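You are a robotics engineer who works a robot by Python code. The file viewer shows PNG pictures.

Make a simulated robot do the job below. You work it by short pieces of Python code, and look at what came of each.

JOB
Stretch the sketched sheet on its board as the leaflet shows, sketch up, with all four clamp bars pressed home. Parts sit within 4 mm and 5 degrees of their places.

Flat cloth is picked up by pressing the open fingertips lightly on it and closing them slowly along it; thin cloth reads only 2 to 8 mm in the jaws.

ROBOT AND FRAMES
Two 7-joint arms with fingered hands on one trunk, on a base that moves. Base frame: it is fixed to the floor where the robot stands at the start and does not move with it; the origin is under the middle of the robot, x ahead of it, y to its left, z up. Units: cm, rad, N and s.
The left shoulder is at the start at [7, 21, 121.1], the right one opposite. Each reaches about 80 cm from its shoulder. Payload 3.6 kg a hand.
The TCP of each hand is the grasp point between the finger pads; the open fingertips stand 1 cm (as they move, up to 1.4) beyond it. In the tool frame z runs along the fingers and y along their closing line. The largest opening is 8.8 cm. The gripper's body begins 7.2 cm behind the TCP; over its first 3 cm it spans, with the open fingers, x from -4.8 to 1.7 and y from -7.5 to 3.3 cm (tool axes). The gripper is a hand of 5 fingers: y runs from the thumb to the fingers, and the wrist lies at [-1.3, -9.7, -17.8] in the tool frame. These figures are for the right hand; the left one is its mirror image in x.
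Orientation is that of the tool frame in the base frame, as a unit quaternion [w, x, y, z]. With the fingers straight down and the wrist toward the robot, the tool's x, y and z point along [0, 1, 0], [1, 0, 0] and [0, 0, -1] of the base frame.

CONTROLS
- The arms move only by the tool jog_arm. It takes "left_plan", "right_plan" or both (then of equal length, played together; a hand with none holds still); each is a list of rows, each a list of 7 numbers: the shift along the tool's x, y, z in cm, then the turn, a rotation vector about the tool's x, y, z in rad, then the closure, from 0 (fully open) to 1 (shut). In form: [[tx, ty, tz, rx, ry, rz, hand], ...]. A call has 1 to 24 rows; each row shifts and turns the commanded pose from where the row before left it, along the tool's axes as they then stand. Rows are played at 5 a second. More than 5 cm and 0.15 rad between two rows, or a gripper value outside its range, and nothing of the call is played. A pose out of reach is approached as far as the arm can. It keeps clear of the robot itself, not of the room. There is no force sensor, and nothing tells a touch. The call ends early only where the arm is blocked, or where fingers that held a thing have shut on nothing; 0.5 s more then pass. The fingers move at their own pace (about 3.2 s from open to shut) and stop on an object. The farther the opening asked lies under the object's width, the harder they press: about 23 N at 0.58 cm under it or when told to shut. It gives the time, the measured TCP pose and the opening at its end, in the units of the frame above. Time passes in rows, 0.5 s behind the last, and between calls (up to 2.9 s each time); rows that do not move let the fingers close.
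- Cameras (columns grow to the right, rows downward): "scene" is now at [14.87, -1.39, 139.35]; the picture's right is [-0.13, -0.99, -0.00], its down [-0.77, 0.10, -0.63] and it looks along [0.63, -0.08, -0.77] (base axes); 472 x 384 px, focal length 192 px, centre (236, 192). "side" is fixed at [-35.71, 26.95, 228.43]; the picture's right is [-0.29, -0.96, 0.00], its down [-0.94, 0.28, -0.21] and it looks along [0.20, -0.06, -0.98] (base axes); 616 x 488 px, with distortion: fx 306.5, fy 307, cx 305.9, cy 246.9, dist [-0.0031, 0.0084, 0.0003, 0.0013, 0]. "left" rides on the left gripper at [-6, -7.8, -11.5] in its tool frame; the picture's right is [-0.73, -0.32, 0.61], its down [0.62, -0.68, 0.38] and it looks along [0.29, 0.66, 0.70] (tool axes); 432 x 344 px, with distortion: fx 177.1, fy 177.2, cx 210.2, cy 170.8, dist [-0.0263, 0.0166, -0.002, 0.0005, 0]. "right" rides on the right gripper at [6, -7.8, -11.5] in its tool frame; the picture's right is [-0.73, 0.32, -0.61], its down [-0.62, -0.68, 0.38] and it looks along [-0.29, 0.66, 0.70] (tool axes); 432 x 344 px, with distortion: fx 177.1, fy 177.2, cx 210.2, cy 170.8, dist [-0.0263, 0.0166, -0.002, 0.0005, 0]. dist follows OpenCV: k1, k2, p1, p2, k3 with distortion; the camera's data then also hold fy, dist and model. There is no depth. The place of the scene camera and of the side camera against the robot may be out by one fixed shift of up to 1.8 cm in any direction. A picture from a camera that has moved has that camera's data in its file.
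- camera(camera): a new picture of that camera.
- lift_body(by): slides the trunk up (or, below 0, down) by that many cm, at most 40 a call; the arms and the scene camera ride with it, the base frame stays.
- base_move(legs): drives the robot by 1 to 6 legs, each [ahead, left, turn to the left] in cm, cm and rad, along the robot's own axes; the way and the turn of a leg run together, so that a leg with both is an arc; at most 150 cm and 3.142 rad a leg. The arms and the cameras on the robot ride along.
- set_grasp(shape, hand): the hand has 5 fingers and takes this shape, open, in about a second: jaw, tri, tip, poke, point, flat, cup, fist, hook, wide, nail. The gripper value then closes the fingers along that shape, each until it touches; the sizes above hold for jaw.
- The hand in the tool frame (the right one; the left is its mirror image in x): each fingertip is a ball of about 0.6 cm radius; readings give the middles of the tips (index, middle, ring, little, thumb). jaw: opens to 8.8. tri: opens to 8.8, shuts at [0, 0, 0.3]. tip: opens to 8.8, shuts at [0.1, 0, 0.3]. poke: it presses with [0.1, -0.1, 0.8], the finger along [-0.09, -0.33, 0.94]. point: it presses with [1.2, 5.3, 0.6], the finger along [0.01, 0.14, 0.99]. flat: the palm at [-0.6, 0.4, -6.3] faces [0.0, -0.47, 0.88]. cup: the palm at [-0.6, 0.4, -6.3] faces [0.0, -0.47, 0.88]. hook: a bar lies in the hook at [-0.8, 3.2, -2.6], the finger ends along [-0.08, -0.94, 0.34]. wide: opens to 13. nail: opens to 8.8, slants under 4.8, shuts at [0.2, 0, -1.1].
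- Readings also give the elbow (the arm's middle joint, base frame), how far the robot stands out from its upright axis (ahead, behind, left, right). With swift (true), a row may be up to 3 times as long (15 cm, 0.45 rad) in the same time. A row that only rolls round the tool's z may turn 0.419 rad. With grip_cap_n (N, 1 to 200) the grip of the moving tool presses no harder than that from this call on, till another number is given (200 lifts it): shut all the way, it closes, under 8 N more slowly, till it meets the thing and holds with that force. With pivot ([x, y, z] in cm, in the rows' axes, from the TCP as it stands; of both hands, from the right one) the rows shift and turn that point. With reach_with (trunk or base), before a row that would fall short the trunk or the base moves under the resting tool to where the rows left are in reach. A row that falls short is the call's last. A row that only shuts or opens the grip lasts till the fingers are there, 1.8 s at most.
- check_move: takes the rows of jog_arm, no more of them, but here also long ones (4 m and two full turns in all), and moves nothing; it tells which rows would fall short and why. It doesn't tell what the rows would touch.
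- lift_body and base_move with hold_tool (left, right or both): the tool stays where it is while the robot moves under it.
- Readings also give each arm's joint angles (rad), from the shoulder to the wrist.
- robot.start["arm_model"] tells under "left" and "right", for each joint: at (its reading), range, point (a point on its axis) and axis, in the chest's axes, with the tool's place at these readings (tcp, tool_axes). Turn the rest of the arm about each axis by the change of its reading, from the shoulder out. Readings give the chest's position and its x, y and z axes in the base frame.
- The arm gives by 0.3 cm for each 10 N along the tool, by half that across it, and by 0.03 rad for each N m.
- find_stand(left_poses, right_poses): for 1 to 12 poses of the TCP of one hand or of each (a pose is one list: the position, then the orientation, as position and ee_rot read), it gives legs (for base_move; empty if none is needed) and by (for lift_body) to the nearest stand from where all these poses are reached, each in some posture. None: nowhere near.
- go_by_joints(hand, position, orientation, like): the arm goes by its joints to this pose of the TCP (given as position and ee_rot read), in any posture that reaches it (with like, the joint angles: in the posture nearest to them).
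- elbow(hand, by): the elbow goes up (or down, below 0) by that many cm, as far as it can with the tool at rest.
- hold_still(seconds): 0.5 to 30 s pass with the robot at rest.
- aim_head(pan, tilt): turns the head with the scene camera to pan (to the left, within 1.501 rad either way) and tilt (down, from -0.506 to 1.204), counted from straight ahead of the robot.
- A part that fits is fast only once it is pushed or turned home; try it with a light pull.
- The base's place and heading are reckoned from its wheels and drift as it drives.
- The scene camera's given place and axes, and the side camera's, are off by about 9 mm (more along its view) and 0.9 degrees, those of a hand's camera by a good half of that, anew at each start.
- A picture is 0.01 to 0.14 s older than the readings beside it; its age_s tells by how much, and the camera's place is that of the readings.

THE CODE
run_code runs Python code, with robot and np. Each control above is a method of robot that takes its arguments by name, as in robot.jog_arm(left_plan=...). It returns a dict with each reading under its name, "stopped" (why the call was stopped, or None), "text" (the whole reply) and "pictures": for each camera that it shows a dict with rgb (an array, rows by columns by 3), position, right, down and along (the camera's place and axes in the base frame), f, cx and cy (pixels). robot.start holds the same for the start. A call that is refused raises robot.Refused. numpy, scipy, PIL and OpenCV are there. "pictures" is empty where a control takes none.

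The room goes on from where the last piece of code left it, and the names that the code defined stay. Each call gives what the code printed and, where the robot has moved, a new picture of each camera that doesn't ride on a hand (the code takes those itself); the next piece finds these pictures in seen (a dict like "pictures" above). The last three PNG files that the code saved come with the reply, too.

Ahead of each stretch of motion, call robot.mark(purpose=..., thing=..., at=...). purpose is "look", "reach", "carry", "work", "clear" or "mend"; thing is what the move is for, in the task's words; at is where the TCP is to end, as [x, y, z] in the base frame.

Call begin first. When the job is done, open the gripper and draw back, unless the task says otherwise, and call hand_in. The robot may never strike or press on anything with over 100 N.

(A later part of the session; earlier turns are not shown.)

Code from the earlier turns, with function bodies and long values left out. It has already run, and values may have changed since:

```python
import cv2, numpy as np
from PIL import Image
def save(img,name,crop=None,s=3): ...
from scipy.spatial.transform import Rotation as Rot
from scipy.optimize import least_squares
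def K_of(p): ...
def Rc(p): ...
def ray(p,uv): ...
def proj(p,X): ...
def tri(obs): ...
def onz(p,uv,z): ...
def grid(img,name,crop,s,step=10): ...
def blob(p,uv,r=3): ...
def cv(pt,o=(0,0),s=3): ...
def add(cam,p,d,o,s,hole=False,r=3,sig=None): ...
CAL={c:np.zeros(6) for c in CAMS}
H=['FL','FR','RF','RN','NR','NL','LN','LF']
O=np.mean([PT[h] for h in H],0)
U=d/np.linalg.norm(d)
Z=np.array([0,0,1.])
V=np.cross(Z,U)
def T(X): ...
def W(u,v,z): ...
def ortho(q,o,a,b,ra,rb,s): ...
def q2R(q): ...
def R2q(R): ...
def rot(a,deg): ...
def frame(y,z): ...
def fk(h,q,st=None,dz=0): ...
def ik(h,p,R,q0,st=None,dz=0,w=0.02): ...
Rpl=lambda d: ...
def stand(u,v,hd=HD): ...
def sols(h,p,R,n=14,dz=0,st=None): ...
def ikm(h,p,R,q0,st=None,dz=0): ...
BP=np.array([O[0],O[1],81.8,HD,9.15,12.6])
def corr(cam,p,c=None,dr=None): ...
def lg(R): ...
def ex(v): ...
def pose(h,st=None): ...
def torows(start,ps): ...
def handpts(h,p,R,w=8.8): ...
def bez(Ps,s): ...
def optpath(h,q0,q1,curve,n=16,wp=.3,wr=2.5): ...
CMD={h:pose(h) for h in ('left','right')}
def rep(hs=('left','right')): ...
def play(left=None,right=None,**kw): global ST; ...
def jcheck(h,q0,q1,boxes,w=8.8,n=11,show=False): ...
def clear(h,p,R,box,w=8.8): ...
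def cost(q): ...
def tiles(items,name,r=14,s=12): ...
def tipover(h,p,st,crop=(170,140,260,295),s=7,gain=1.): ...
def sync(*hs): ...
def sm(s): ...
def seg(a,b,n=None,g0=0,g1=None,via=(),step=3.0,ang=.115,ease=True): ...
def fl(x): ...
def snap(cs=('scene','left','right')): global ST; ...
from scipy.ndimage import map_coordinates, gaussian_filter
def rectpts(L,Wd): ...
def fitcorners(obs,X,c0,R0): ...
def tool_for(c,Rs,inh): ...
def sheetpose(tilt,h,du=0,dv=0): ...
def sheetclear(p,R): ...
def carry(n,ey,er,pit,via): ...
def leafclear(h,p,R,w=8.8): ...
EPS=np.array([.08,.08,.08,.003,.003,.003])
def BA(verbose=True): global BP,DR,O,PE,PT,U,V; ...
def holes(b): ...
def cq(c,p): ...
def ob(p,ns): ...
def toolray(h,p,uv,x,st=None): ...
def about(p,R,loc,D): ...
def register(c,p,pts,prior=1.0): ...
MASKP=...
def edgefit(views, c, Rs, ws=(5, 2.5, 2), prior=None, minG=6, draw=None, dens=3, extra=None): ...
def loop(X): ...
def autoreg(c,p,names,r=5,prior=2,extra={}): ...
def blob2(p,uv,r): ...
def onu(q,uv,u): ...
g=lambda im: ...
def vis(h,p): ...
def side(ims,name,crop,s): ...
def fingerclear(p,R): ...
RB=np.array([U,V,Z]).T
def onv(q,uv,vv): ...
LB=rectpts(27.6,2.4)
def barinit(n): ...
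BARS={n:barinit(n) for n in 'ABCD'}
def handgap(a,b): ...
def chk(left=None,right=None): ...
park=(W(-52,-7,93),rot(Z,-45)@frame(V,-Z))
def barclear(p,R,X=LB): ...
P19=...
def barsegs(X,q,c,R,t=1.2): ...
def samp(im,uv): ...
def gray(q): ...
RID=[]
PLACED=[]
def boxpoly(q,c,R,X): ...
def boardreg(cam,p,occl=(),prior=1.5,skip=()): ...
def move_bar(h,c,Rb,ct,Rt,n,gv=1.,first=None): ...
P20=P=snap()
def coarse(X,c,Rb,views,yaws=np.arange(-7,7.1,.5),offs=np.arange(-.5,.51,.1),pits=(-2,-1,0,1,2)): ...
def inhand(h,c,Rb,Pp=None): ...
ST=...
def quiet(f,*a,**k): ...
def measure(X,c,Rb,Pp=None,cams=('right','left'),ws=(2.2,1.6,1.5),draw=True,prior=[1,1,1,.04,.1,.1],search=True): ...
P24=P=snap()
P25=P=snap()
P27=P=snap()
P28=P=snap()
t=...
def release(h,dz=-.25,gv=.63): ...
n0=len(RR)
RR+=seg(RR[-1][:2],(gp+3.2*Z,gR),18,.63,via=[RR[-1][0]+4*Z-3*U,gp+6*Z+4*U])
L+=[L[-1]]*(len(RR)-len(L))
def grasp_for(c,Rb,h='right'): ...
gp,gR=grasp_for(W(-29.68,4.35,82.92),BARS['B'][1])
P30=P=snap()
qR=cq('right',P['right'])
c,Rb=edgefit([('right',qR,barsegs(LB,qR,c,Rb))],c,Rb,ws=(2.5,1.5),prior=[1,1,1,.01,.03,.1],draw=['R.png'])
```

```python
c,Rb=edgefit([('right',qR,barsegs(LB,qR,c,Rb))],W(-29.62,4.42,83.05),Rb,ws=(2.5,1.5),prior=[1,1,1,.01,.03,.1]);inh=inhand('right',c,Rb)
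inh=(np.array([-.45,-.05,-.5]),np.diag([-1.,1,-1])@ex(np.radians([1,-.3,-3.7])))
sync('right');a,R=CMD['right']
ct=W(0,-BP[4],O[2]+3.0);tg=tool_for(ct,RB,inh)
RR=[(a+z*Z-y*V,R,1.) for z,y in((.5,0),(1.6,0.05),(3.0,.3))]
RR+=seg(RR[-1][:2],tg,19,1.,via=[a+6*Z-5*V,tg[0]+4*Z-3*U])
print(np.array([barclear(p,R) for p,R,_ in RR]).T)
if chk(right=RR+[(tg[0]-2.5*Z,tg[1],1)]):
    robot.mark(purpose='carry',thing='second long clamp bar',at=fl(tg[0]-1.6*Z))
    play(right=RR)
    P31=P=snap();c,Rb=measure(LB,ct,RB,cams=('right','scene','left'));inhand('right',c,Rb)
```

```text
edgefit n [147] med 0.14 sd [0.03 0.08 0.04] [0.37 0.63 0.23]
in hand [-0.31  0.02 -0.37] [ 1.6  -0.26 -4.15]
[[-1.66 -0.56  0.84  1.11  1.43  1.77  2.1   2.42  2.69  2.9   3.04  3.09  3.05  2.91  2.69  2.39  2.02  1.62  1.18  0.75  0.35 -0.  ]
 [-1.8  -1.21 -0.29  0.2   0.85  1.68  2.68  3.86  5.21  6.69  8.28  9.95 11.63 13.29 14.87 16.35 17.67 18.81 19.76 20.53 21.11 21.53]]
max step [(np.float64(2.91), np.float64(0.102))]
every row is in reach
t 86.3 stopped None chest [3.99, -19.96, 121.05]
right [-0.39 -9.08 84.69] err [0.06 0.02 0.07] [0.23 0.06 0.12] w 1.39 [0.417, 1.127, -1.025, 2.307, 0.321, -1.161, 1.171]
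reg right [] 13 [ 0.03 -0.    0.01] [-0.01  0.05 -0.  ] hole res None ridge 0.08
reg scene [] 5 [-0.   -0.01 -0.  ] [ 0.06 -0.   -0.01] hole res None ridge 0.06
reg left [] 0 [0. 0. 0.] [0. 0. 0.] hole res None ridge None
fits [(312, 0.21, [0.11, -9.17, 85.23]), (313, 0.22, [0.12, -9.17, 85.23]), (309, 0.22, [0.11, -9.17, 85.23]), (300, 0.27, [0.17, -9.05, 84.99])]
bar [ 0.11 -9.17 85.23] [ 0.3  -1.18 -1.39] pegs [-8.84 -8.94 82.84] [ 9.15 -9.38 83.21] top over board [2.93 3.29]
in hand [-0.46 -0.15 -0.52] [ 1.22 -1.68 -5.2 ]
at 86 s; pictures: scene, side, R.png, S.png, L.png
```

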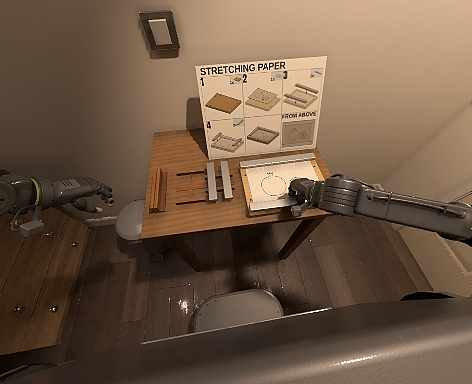

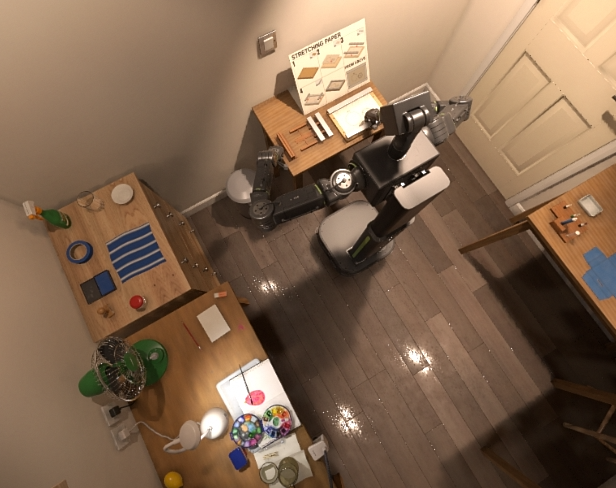

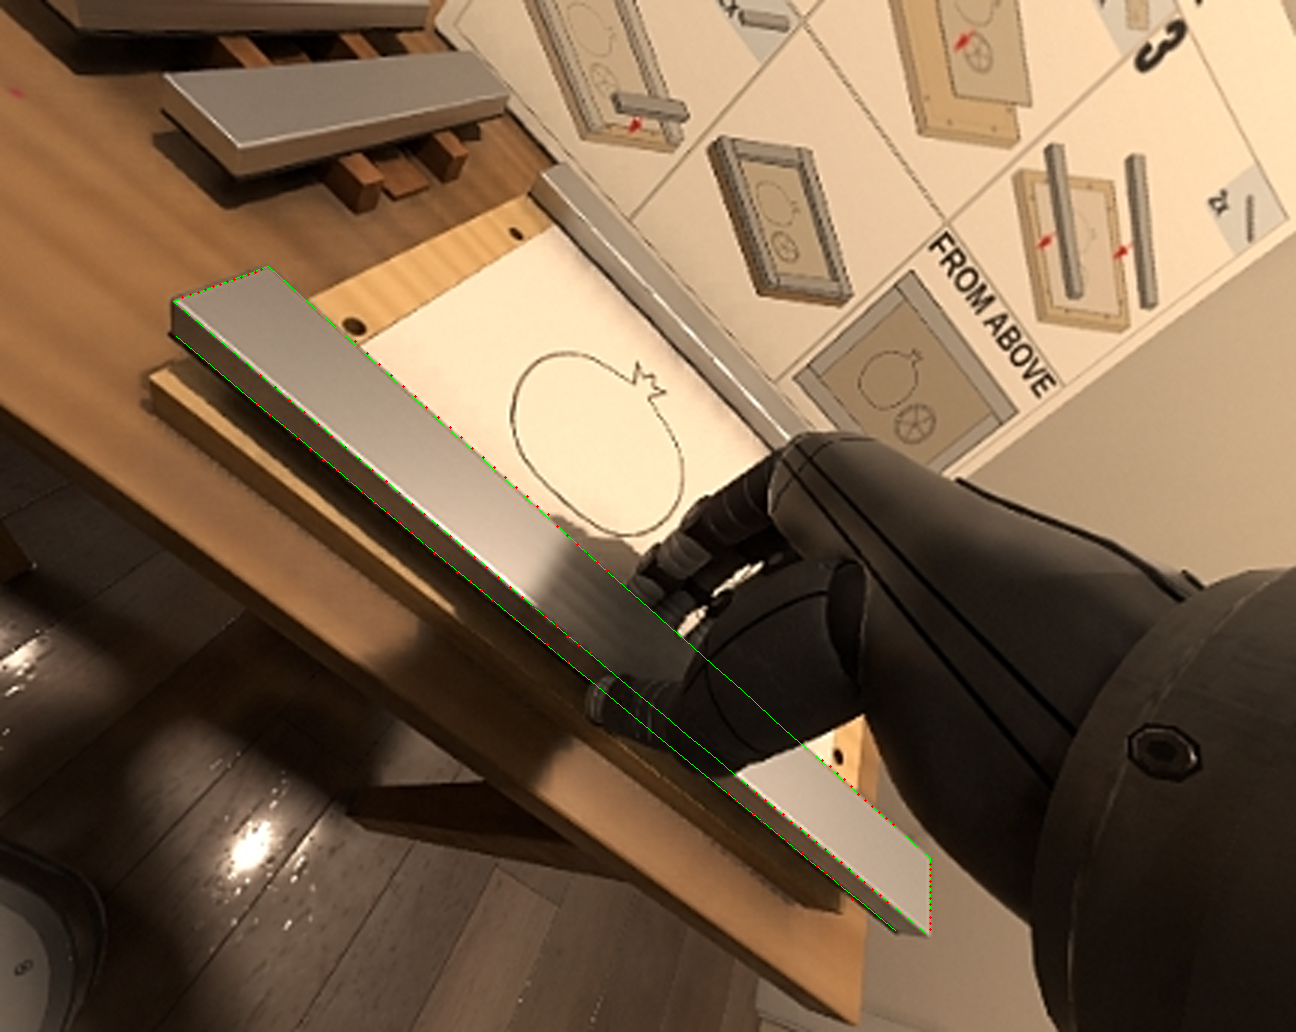

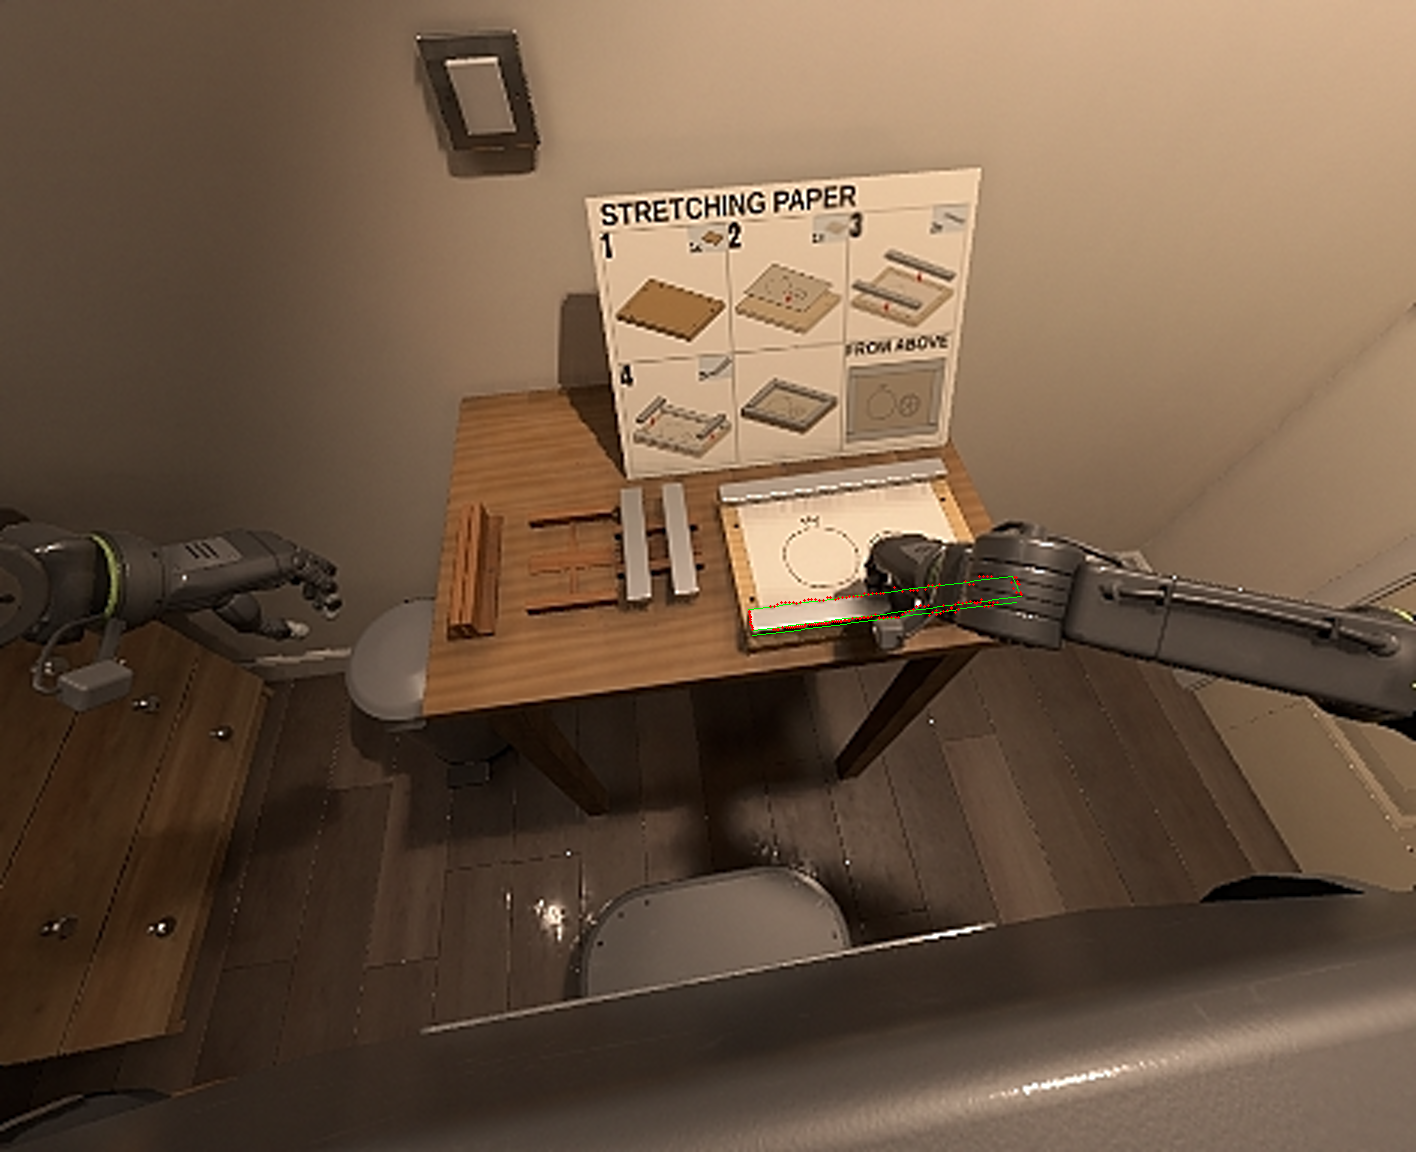

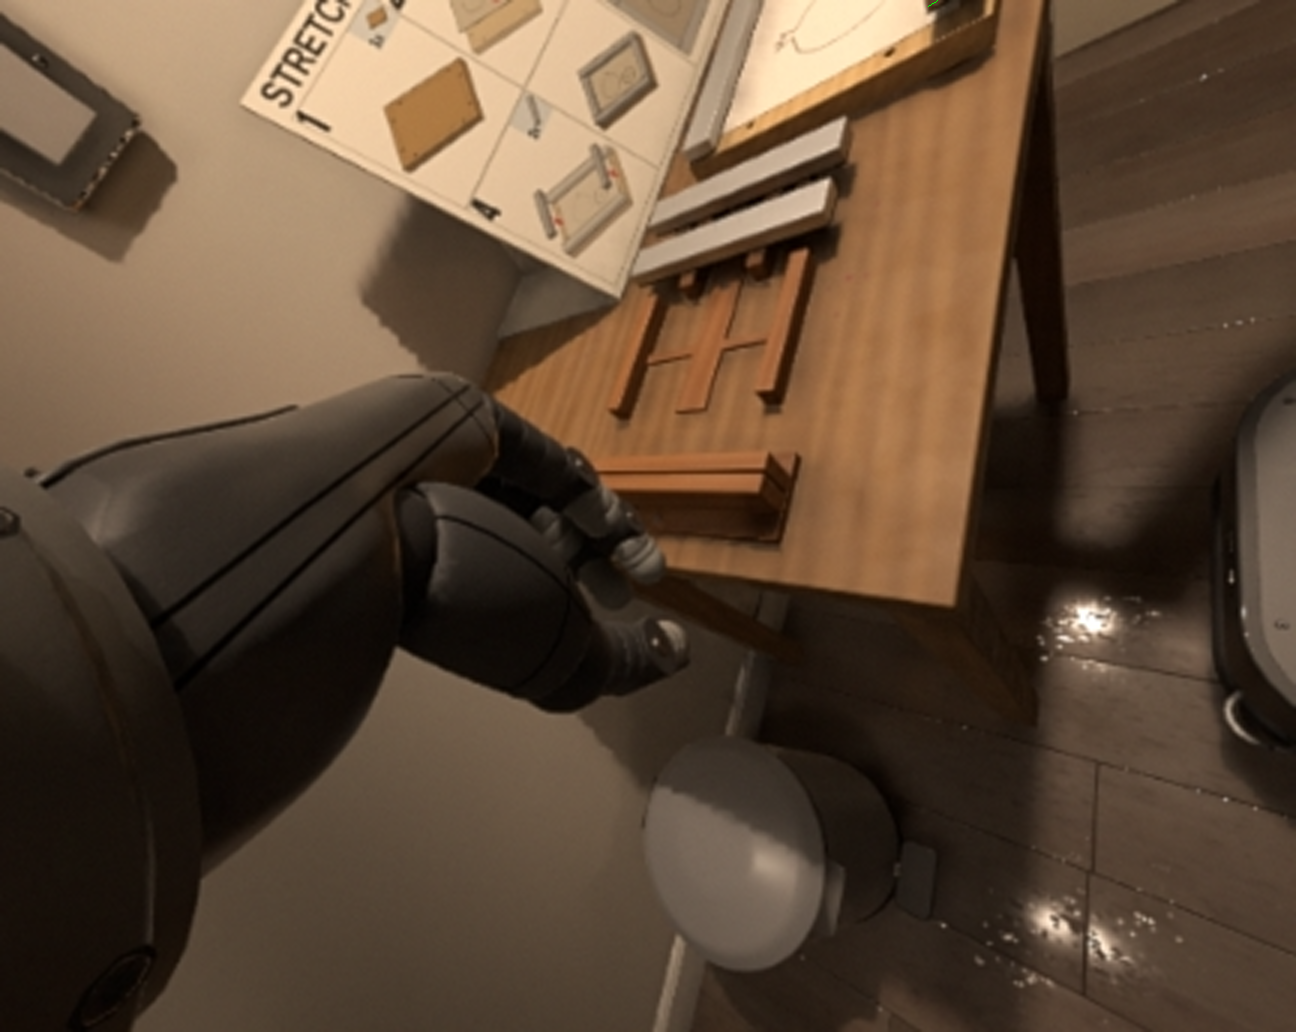

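```python
q=corr('right',P['right']);print(H)
for h in ('LF','LN','RN'):
    u0=proj(q,PT[h])[0];print(h,u0*3+1,blob2(P['right'],u0,5)*3+1,[cv2.pointPolygonTest(boxpoly(q,*b),tuple(map(float,u0)),True) for b in [(ct,RB,LB*[1.03,1.3,1])]+PLACED])
Image.fromarray(ortho(q,W(0,0,O[2]),U,V,(-22,16),(-13,13),32)).save('a.png')
Image.fromarray(ortho(corr('scene',P['scene']),W(0,0,O[2]),U,V,(-22,16),(-13,13),32)).save('b.png')
```

```text
['FL', 'FR', 'RF', 'RN', 'NR', 'NL', 'LN', 'LF']
LF [516.69 235.54] [543.59 208.29] [-60.08838745254002, -12.274505537446856]
LN [355.91 326.94] [354.27 326.47] [-1.7261856384751715, -72.64159070827021]
RN [837.37 756.24] [816.52 731.03] [-1.2385997453415145, -65.33738035901288]
at 86 s; pictures: a.png, b.png
```

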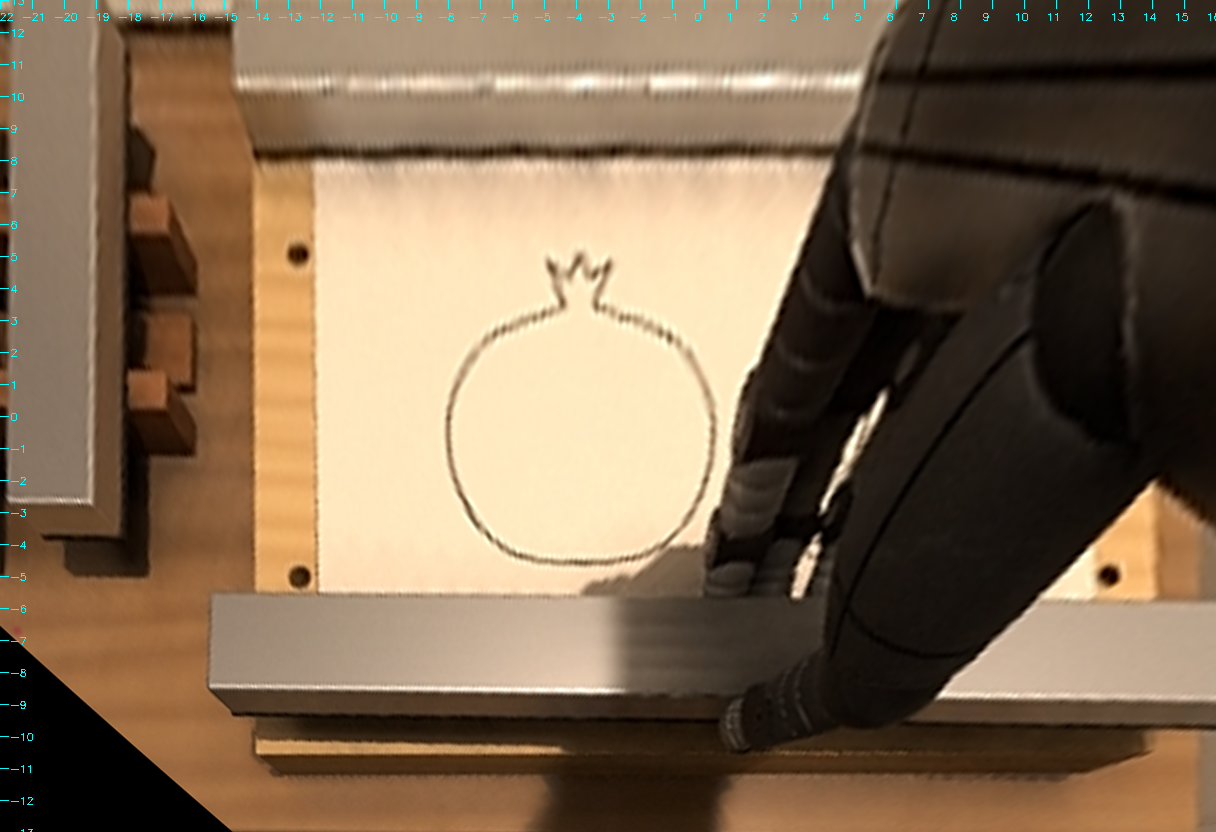

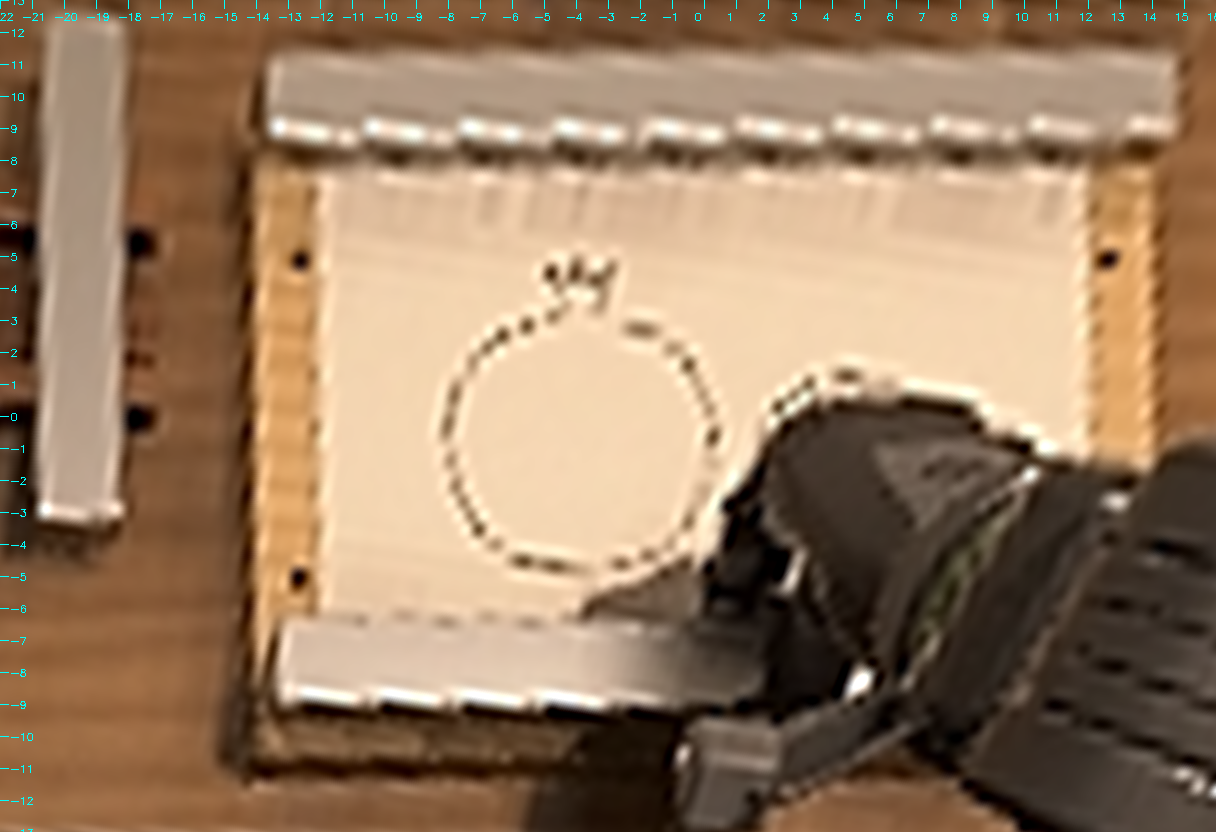

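```python
def findhole(q,X,rng_=.5):
    s=50;n=int((.52+rng_)*s);A,B=np.meshgrid(np.arange(-n,n+1)/s,np.arange(-n,n+1)/s)
    Y=X+A[...,None]*U+B[...,None]*V
    if (X-q['position'])@q['along']<3: return None
    uv=proj(q,Y.reshape(-1,3)).reshape(A.shape+(2,)).astype(np.float32);u0=uv[n,n]
    if not(4<u0[0]<q['rgb'].shape[1]-5 and 4<u0[1]<q['rgb'].shape[0]-5): return None
    im=cv2.remap(q['rgb'][...,0].astype(np.float32),uv[...,0],uv[...,1],cv2.INTER_CUBIC,borderMode=cv2.BORDER_REPLICATE)
    m=int(.52*s);d=np.hypot(*np.meshgrid(np.arange(-m,m+1)/s,np.arange(-m,m+1)/s));px=np.linalg.norm(X-q['position'])/q['f']
    tp=gaussian_filter((d>.32).astype(np.float32),.45*px*s,mode='nearest')
    r=np.nan_to_num(cv2.matchTemplate(im,tp,cv2.TM_CCOEFF_NORMED,mask=(d<.53).astype(np.float32)),posinf=0);j=np.unravel_index(r.argmax(),r.shape);k=(r.shape[0]-1)/2
    if r[j]<.8 or min(j)==0 or max(j)==r.shape[0]-1: return None
    return proj(q,X+(j[1]-k)/s*U+(j[0]-k)/s*V)[0]
def boardreg(cam,p,occl=(),prior=1.5,skip=()):
    im=gray(p);e=np.zeros(6);Hh,Ww=im.shape
    if cam=='scene':
        q=corr(cam,p);HX,Hr=handpts('right',*pose('right',p['st']),2.);uv=proj(q,HX);rr=Hr*q['f']/((HX-q['position'])@q['along'])
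        MASKP['scene']=cv2.convexHull(np.concatenate([uv+rr[:,None]*[np.cos(t),np.sin(t)] for t in np.arange(0,6.3,.5)]).astype(np.float32)).reshape(-1,2)
    for it in range(3):
        q=corr(cam,p,CAL[cam]+e);polys=[x for x in [boxpoly(q,*b) for b in list(occl)+PLACED] if x is not None]+[MASKP[cam].astype(np.float32)]
        def ok(X,m):
            if (X-q['position'])@q['along']<3: return False
            uv=proj(q,X)[0];return 3<uv[0]<Ww-4 and 3<uv[1]<Hh-4 and all(cv2.pointPolygonTest(pl,tuple(map(float,uv)),True)<-m for pl in polys)
        HP=[];names=[]
        for h in H:
            if h not in skip and ok(PT[h],-2):
                uv=findhole(q,PT[h],.5 if it==0 else .25)
                if uv is not None: HP.append((PT[h],uv));names.append(h)
        RP=[]
        if it>0:
            for X,t,wd in RID:
                if not ok(X,3): continue
                wd=wd if wd<.2 else .55
                nr=np.cross(t,Z);s=np.arange(-wd,wd+.001,.01);uv=proj(q,X+s[:,None]*nr);pr=samp(im,uv);j=pr.argmin()
                if 5<j<len(s)-5 and pr[j]<.88*min(pr[:j].max(),pr[j:].max()) and .75<pr[:j].max()/pr[j:].max()<1.33:
                    m=np.clip((pr[j]+min(pr[:j].max(),pr[j:].max()))/2-pr,0,None);tg_=proj(q,X+.01*t)[0]-proj(q,X)[0];tg_/=np.linalg.norm(tg_);RP.append((X,m@uv/m.sum(),[-tg_[1],tg_[0]]))
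        def f(e):
            q=corr(cam,p,CAL[cam]+e);r=[e/EPS/prior]
            if HP: r.append(((proj(q,[x[0] for x in HP])-[x[1] for x in HP])/.25).ravel())
            if RP: r.append(((proj(q,[x[0] for x in RP])-[x[1] for x in RP])*[x[2] for x in RP]).sum(1)/.9)
            return np.concatenate(r)
        s=least_squares(f,e,loss='soft_l1',f_scale=1.5);e=s.x
    PE[id(p)]=e;print('reg',cam,names,len(RP),e[:3],np.degrees(e[3:]),'hole res',np.abs(s.fun[6:6+2*len(HP)]*.25).max().round(2) if HP else None,'ridge',np.median(np.abs(s.fun[6+2*len(HP):]*.9)).round(2) if RP else None)
    return cq(cam,p)
RS=('right','scene')
print('check on bar 1');measure(LB,W(-.02,9.12,84.09),rot(V,-.66)@RB,P25,RS,draw=False,search=False)
print('now');measure(LB,c,Rb,cams=('right',),draw=False,search=False)
c,Rb=measure(LB,c,Rb,cams=RS,draw=False);inhand('right',c,Rb)
```

```text
check on bar 1
reg right ['RF', 'LF'] 12 [ 0.06 -0.04  0.12] [0.12 0.03 0.04] hole res 0.05 ridge 0.28
reg scene ['RF', 'RN', 'NR', 'NL', 'LN', 'LF'] 21 [ 0.01 -0.01  0.01] [ 0.04 -0.02 -0.09] hole res 0.1 ridge 0.11
fits [(205, 0.1, [-0.02, 9.1, 84.09])]
bar [-0.02  9.1  84.09] [ 0.27 -0.68 -0.09] pegs [-8.99  9.13 81.78] [ 9.01  9.1  82.  ] top over board [1.87 2.08]
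now
reg right ['RN', 'LN', 'LF'] 13 [-0.   -0.01  0.06] [-0.05  0.02  0.03] hole res 0.2 ridge 0.26
fits [(147, 0.14, [0.29, -9.21, 85.27])]
bar [ 0.29 -9.21 85.27] [ 0.03 -0.25 -0.94] pegs [-8.7  -9.06 83.03] [ 9.3  -9.36 83.11] top over board [3.11 3.19]
reg right ['RN', 'LN', 'LF'] 13 [-0.   -0.01  0.06] [-0.05  0.02  0.03] hole res 0.2 ridge 0.26
reg scene ['RF', 'LN', 'LF'] 7 [ 0.01 -0.01  0.01] [ 0.05 -0.01 -0.03] hole res 0.08 ridge 0.17
fits [(216, 0.13, [0.11, -9.16, 85.18]), (217, 0.14, [0.11, -9.16, 85.18]), (217, 0.14, [0.11, -9.16, 85.18]), (217, 0.14, [0.11, -9.16, 85.18])]
bar [ 0.11 -9.16 85.18] [ 0.22 -1.09 -1.4 ] pegs [-8.84 -8.93 82.81] [ 9.15 -9.37 83.15] top over board [2.89 3.23]
in hand [-0.47 -0.16 -0.53] [ 1.19 -1.61 -5.16]
at 86 s; pictures: none, as the robot has not moved
```

```python
sync('right');ct=W(0,-BP[4]-.03,O[2]+2.6)
play(right=move_bar('right',c,Rb,ct,RB,4))
P32=P=snap();c,Rb=measure(LB,ct,RB,cams=RS,draw=False);inhand('right',c,Rb)
```

```text
t 87.5 stopped None chest [3.99, -19.95, 121.05]
right [-0.78 -9.13 84.3 ] err [-0.27 -0.06  0.06] [-0.08 -0.01 -0.16] w 1.39 [0.412, 1.127, -1.028, 2.29, 0.33, -1.121, 1.157]
reg right ['RN', 'LN', 'LF'] 11 [-0.02  0.    0.  ] [-0.   -0.02 -0.08] hole res 0.14 ridge 0.29
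reg scene ['RF', 'LN', 'LF'] 7 [ 0.01 -0.01  0.01] [ 0.06 -0.01 -0.02] hole res 0.08 ridge 0.17
fits [(219, 0.18, [-0.21, -9.05, 84.7]), (219, 0.18, [-0.21, -9.05, 84.7]), (219, 0.18, [-0.21, -9.05, 84.7]), (219, 0.18, [-0.21, -9.05, 84.7])]
bar [-0.21 -9.05 84.7 ] [-0.14 -0.26 -0.34] pegs [-9.2  -9.   82.46] [ 8.8  -9.11 82.54] top over board [2.54 2.62]
in hand [-0.57  0.03 -0.43] [ 1.07 -1.75 -5.47]
at 88 s; pictures: scene, side
```

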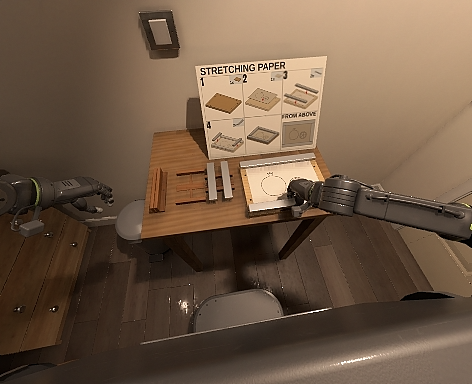

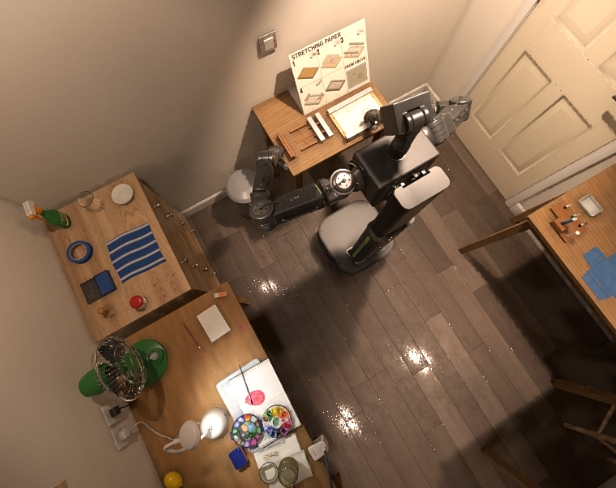

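```python
sync('right');ct=W(-.03,-BP[4]-.02,O[2]+2.4)
play(right=move_bar('right',c,Rb,ct,RB,3))
P33=P=snap();c,Rb=measure(LB,ct,RB,cams=RS,draw=False);inhand('right',c,Rb)
def pegerr(c,Rb,hs,s): return [np.round((T(c+Rb@[x,0,-2.2])-T(PT[h]))[:2],2) for x,h in zip((-s,s),hs)]
er=pegerr(c,Rb,('NL','NR'),9);print(er)
if max(np.linalg.norm(e) for e in er)<.13:
    sync('right');ct=W(0,-BP[4],O[2]+1.9)
    play(right=move_bar('right',c,Rb,ct,RB,3))
    P34=P=snap();c,Rb=measure(LB,ct,RB,cams=RS,draw=False);inhand('right',c,Rb);print(pegerr(c,Rb,('NL','NR'),9))
```

```text
t 88.5 stopped None chest [3.99, -19.95, 121.05]
right [-0.63 -9.18 84.12] err [-0.03  0.03 -0.  ] [-0.38  0.13  0.14] w 1.39 [0.407, 1.138, -1.03, 2.288, 0.328, -1.103, 1.154]
reg right ['RN', 'LN', 'LF'] 12 [ 0.09 -0.09  0.1 ] [0.02 0.2  0.03] hole res 0.28 ridge 0.24
reg scene ['RF', 'LN', 'LF'] 7 [ 0.01 -0.01  0.01] [ 0.05  0.   -0.02] hole res 0.06 ridge 0.18
fits [(218, 0.18, [0.02, -9.24, 84.53]), (218, 0.19, [0.02, -9.24, 84.53]), (218, 0.19, [0.02, -9.24, 84.53]), (218, 0.19, [0.02, -9.24, 84.53])]
bar [ 0.02 -9.24 84.53] [-0.03 -0.43 -0.2 ] pegs [-8.97 -9.21 82.26] [ 9.03 -9.27 82.4 ] top over board [2.35 2.48]
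in hand [-0.55 -0.31 -0.37] [ 1.08 -1.79 -5.66]
[array([ 0.03, -0.1 ]), array([ 0.03, -0.16])]
at 88 s; pictures: scene, side
```

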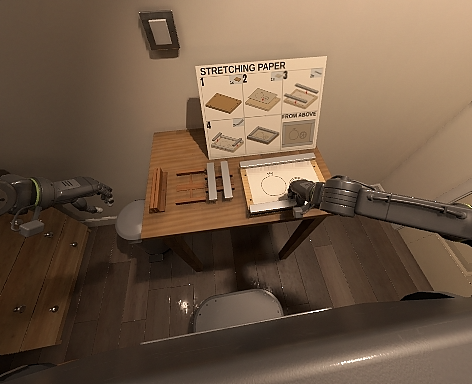

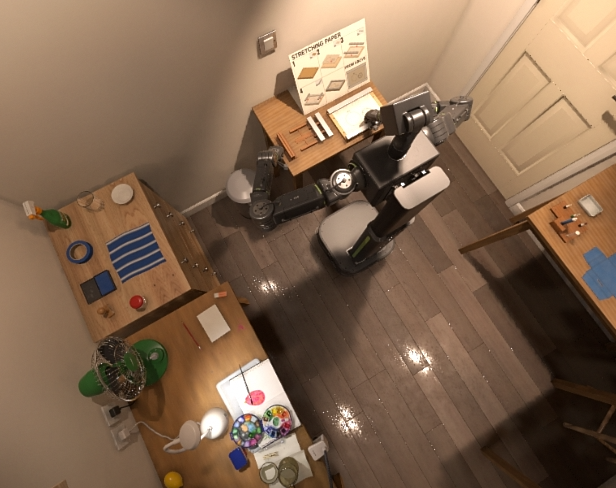

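```python
sync('right');a,R=CMD['right'];R1=rot(Z,.15)@rot(V,.3)@R;a1=a+.09*V
play(right=[(a1-z*Z,R1,1.) for z in (.03,.15,.32,.5)])
P34=P=snap();c,Rb=measure(LB,W(0,-BP[4],O[2]+1.9),RB,cams=RS,draw=False);inhand('right',c,Rb);print(pegerr(c,Rb,('NL','NR'),9))
```

```text
t 89.6 stopped None chest [4.01, -20.0, 120.91]
right [-0.57 -9.02 83.63] err [0.05 0.07 0.01] [ 0.19  0.01 -0.32] w 1.39 [0.435, 1.143, -1.068, 2.276, 0.323, -1.079, 1.173]
reg right ['RN', 'LN', 'LF'] 13 [-0.07 -0.04  0.02] [-0.02 -0.06  0.04] hole res 0.25 ridge 0.31
reg scene ['RF', 'LN', 'LF'] 8 [ 0.01 -0.01  0.  ] [ 0.07 -0.   -0.05] hole res 0.04 ridge 0.11
fits [(221, 0.19, [-0.01, -9.1, 84.08]), (221, 0.19, [-0.01, -9.1, 84.08]), (220, 0.19, [-0.02, -9.1, 84.08]), (220, 0.19, [-0.0, -9.1, 84.09])]
bar [-0.01 -9.1  84.08] [ 0.14 -0.33 -0.1 ] pegs [-9.   -9.08 81.83] [ 9.   -9.11 81.93] top over board [1.91 2.02]
in hand [-0.62 -0.15 -0.52] [ 1.39 -2.35 -5.47]
[array([0.  , 0.03]), array([0., 0.])]
at 90 s; pictures: scene, side
```

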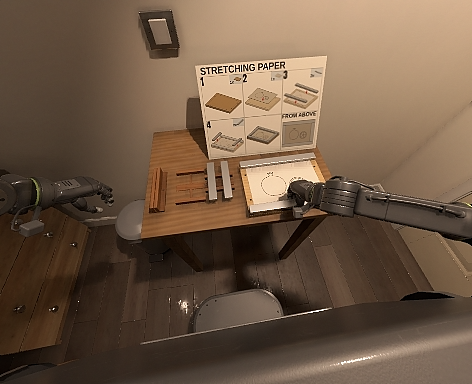

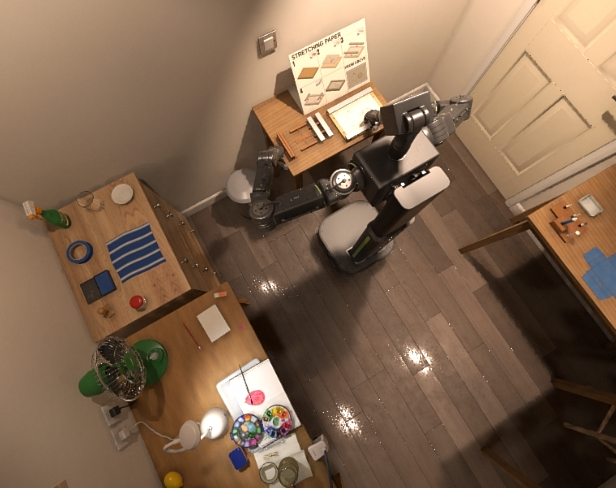

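```python
def press_pull(X,c,Rb,ct,Rt,thing):
    global P
    a,R=CMD['right'];d=c[2]-ct[2];seat=a-d*Z
    robot.mark(purpose='work',thing=thing+' (press home)',at=fl(seat))
    play(right=[(a-(d+1.1)*s*Z,R,1.) for s in (.12,.27,.42,.58,.74,.9,1)])
    P=Pa=snap();c,Rb=measure(X,ct,Rt,cams=RS,draw=False);inhand('right',c,Rb)
    if c[2]-ct[2]>.12: return c,Rb
    b,R=CMD['right'];top=seat+.3*Z
    robot.mark(purpose='work',thing=thing+' (light pull)',at=fl(top))
    play(right=[(b+(top-b)*s,R,1.) for s in (.35,.65,.85,1)])
    P=snap();c,Rb=measure(X,c,Rb,cams=RS,draw=False);inhand('right',c,Rb)
    side([Pa['right']['rgb'],P['right']['rgb']],'a.png',(0,40,340,344),2)
    return c,Rb
c,Rb=press_pull(LB,c,Rb,W(0,-BP[4],O[2]+1.41),RB,'second long clamp bar')
```

```text
t 91.5 stopped None chest [3.8, -20.03, 120.89]
right [-0.61 -8.94 83.  ] err [0.01 0.15 1.04] [ 0.75 -0.79 -0.08] w 1.43 [0.415, 1.133, -1.07, 2.251, 0.29, -1.047, 1.178]
reg right ['LN', 'LF'] 13 [-0.05 -0.02 -0.02] [-0.07 -0.04 -0.15] hole res 0.15 ridge 0.2
reg scene ['RF', 'LN', 'LF'] 8 [-0.01 -0.01  0.01] [ 0.05 -0.01 -0.06] hole res 0.21 ridge 0.17
fits [(199, 0.17, [-0.26, -9.5, 84.13]), (199, 0.17, [-0.26, -9.5, 84.13]), (198, 0.17, [-0.26, -9.5, 84.13]), (219, 0.44, [-0.05, -9.15, 83.54])]
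bar [-0.26 -9.5  84.13] [-1.18  1.31  0.92] pegs [-9.31 -9.69 82.14] [ 8.69 -9.4  81.73] top over board [2.22 1.81]
in hand [-0.29 -0.58 -1.15] [-0.75 -0.79 -4.79]
at 92 s; pictures: scene, side
```

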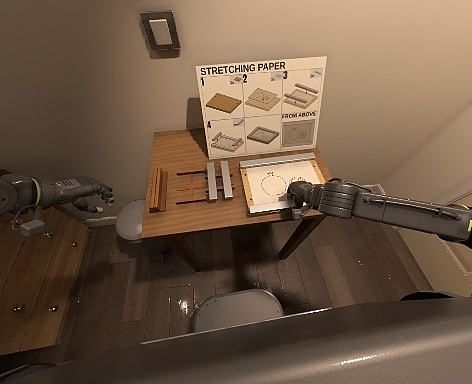

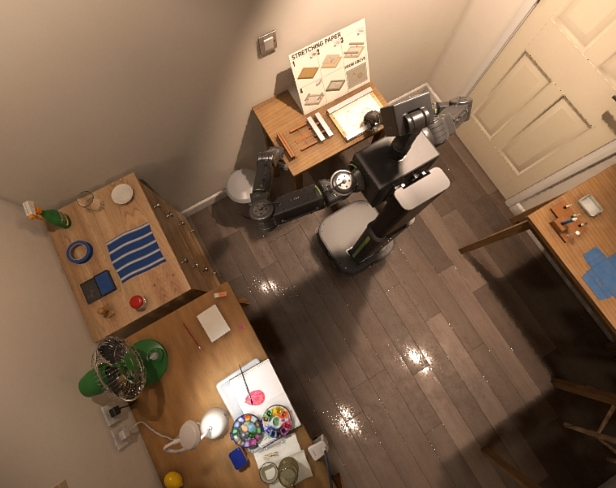

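```python
def height(X,ct,Rt,Pp=None,draw=None):
    Pp=Pp or P;q=quiet(boardreg,'right',Pp['right'],[(ct,Rt,X)])[0]
    (c,Rb),t=quiet(edgefit,[('right',q,loop(X))],ct,Rt,ws=(3,2,1.5),prior=[.03,.01,1,.003,.1,.001],draw=draw)
    s=9 if X is LB else 5;hh=np.array([T(c+Rb@[x,0,0])[2]-O[2] for x in(-s,s)]);print(t[:32],T(c),'top over board',hh);return hh
print('bar 1 pressed / pulled');height(LB,*PLACED[0][:2],P27);height(LB,*PLACED[0][:2],P28)
ct=W(0,-BP[4],O[2]+1.41);Pa=P
hh=height(LB,ct,RB,draw=['R.png'])
if hh.max()<1.52:
    b,R=CMD['right'];top=b+1.42*Z
    robot.mark(purpose='work',thing='second long clamp bar (light pull)',at=fl(top))
    play(right=[(b+(top-b)*s,R,1.) for s in (.35,.65,.85,1)])
    P=snap();height(LB,ct,RB);save(g(P['right']['rgb']),'a.png')
```

```text
bar 1 pressed / pulled
edgefit n [99] med 0.17 sd [0.02 [-0.02  9.11 83.5 ] top over board [1.37 1.41]
edgefit n [100] med 0.19 sd [0.0 [-0.02  9.11 83.53] top over board [1.4  1.43]
edgefit n [105] med 0.46 sd [0.0 [-0.   -9.12 83.55] top over board [1.37 1.5 ]
t 92.7 stopped None chest [4.04, -19.95, 120.96]
right [-0.54 -8.97 83.35] err [ 0.09  0.12 -0.03] [ 0.38 -0.12 -0.07] w 1.36 [0.422, 1.138, -1.066, 2.264, 0.312, -1.066, 1.171]
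edgefit n [106] med 0.44 sd [0.0 [-0.   -9.12 83.59] top over board [1.41 1.54]
at 93 s; pictures: scene, side, R.png, a.png
```

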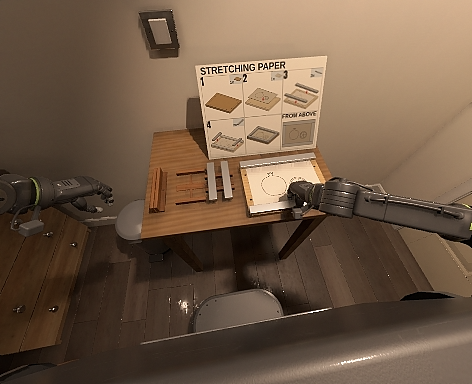

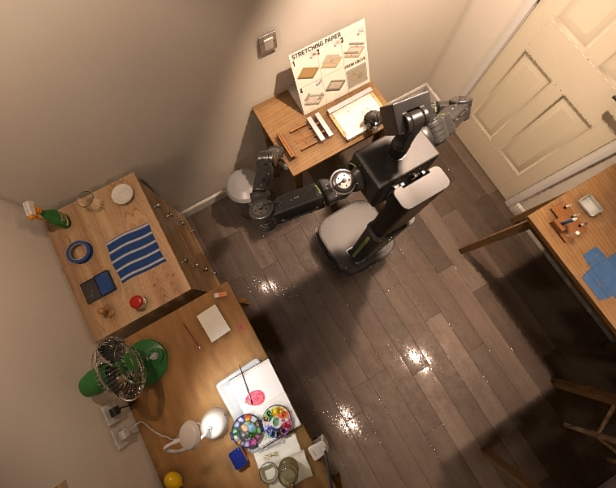

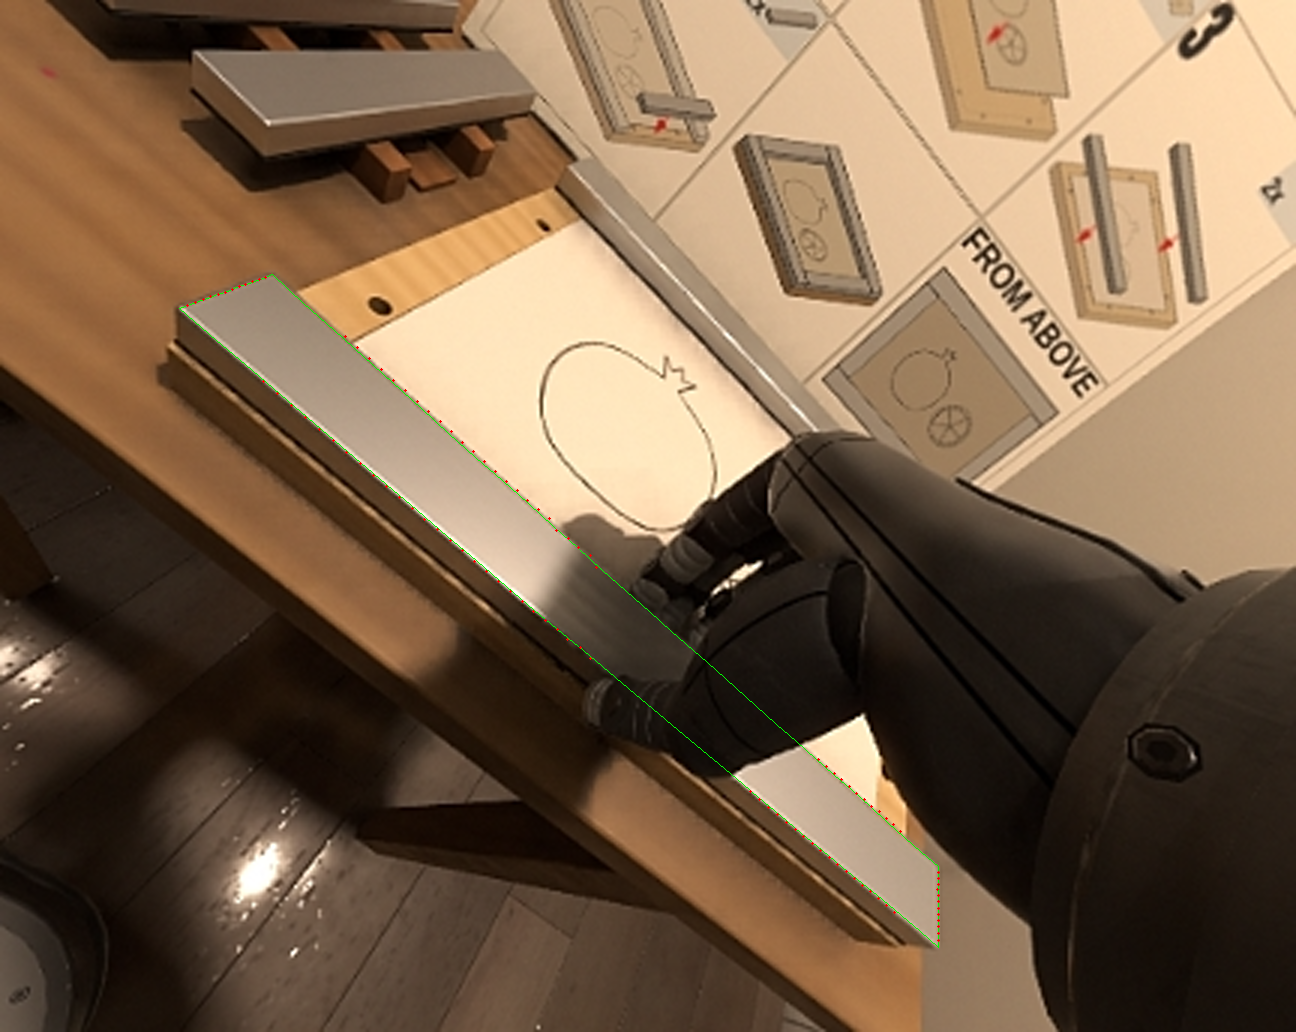

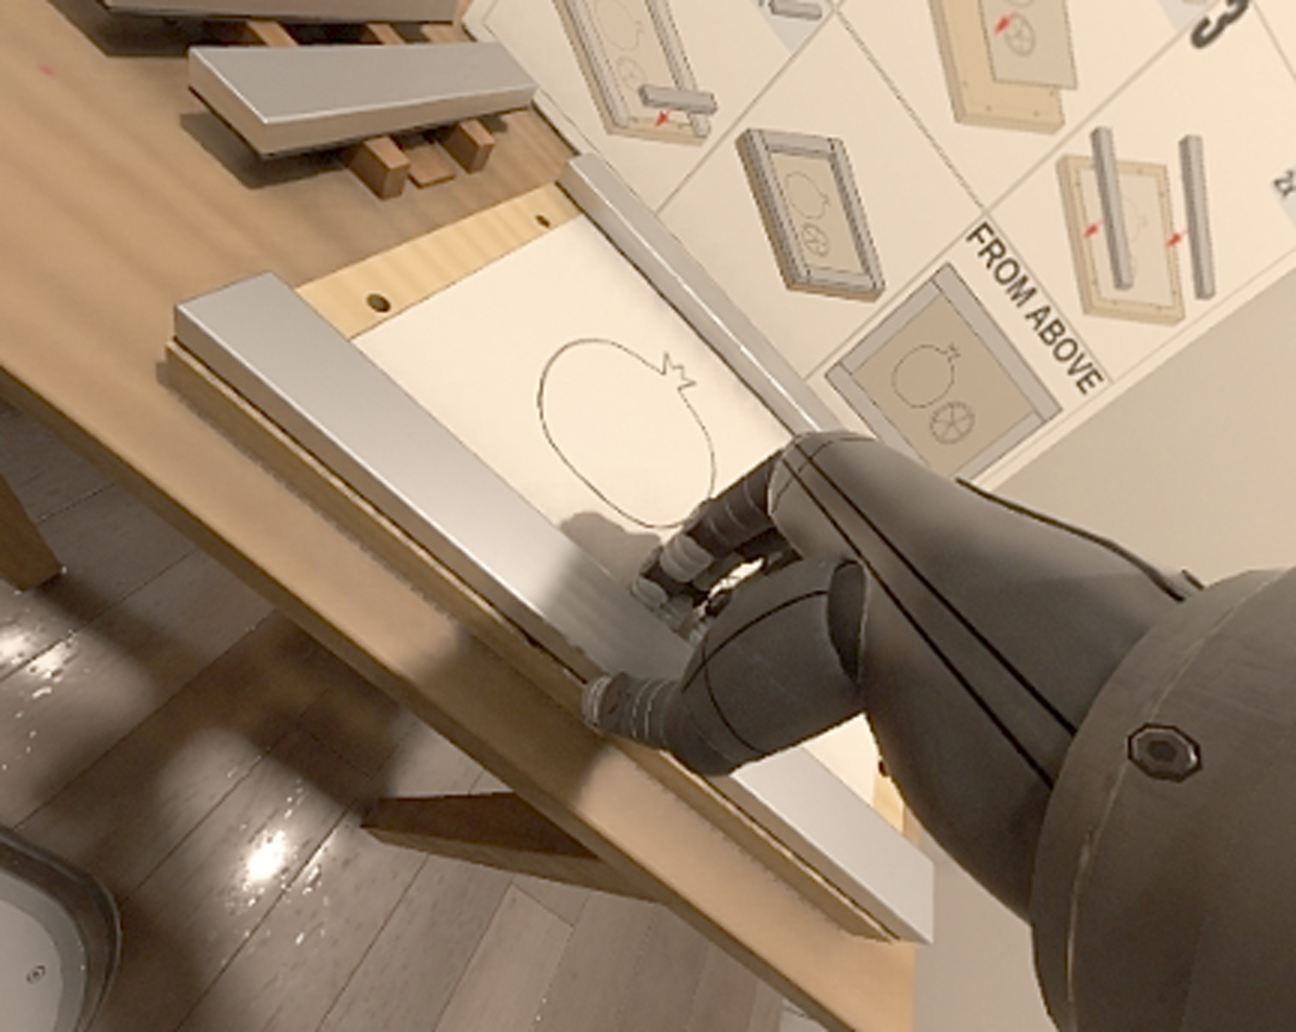

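```python
Pb=P
for Pp in (P34,Pa,Pb):
    q=boardreg('right',Pp['right'],[(ct,RB,LB)]);a,R=vis('right',Pp['right']);print('  vis TCP',T(a),'read',T(pose('right',Pp['right']['st'])[0]),'fk',T(fk('right',Pp['right']['st']['right_joint angles'],Pp['right']['st'])[0]))
ims=[ortho(cq('right',Pp['right']),W(0,-10.4,0),U,Z,(-16,16),(78.5,85),45) for Pp in (P34,Pa,Pb)]
Image.fromarray(g(np.vstack(ims))).save('a.png')
ims=[ortho(cq('right',Pp['right']),W(0,0,82.92),U,V,(-24,-10),(-8,14),36) for Pp in (P34,Pa,Pb)]
Image.fromarray(np.hstack(ims)).save('b.png')
```

```text
reg right ['RN', 'LN', 'LF'] 13 [-0.07 -0.04  0.02] [-0.02 -0.06  0.04] hole res 0.25 ridge 0.31
  vis TCP [-0.66 -9.02 83.58] read [-0.57 -9.02 83.63] fk [-0.57 -9.27 83.82]
reg right ['LN', 'LF'] 13 [-0.05 -0.02 -0.02] [-0.07 -0.04 -0.15] hole res 0.15 ridge 0.2
  vis TCP [-0.65 -8.97 82.99] read [-0.61 -8.94 83.  ] fk [-0.58 -9.18 83.06]
reg right ['LN', 'LF'] 13 [-0.08 -0.   -0.1 ] [-0.07  0.   -0.12] hole res 0.19 ridge 0.18
  vis TCP [-0.6  -9.08 83.38] read [-0.54 -8.97 83.35] fk [-0.59 -9.25 83.37]
at 93 s; pictures: a.png, b.png
```

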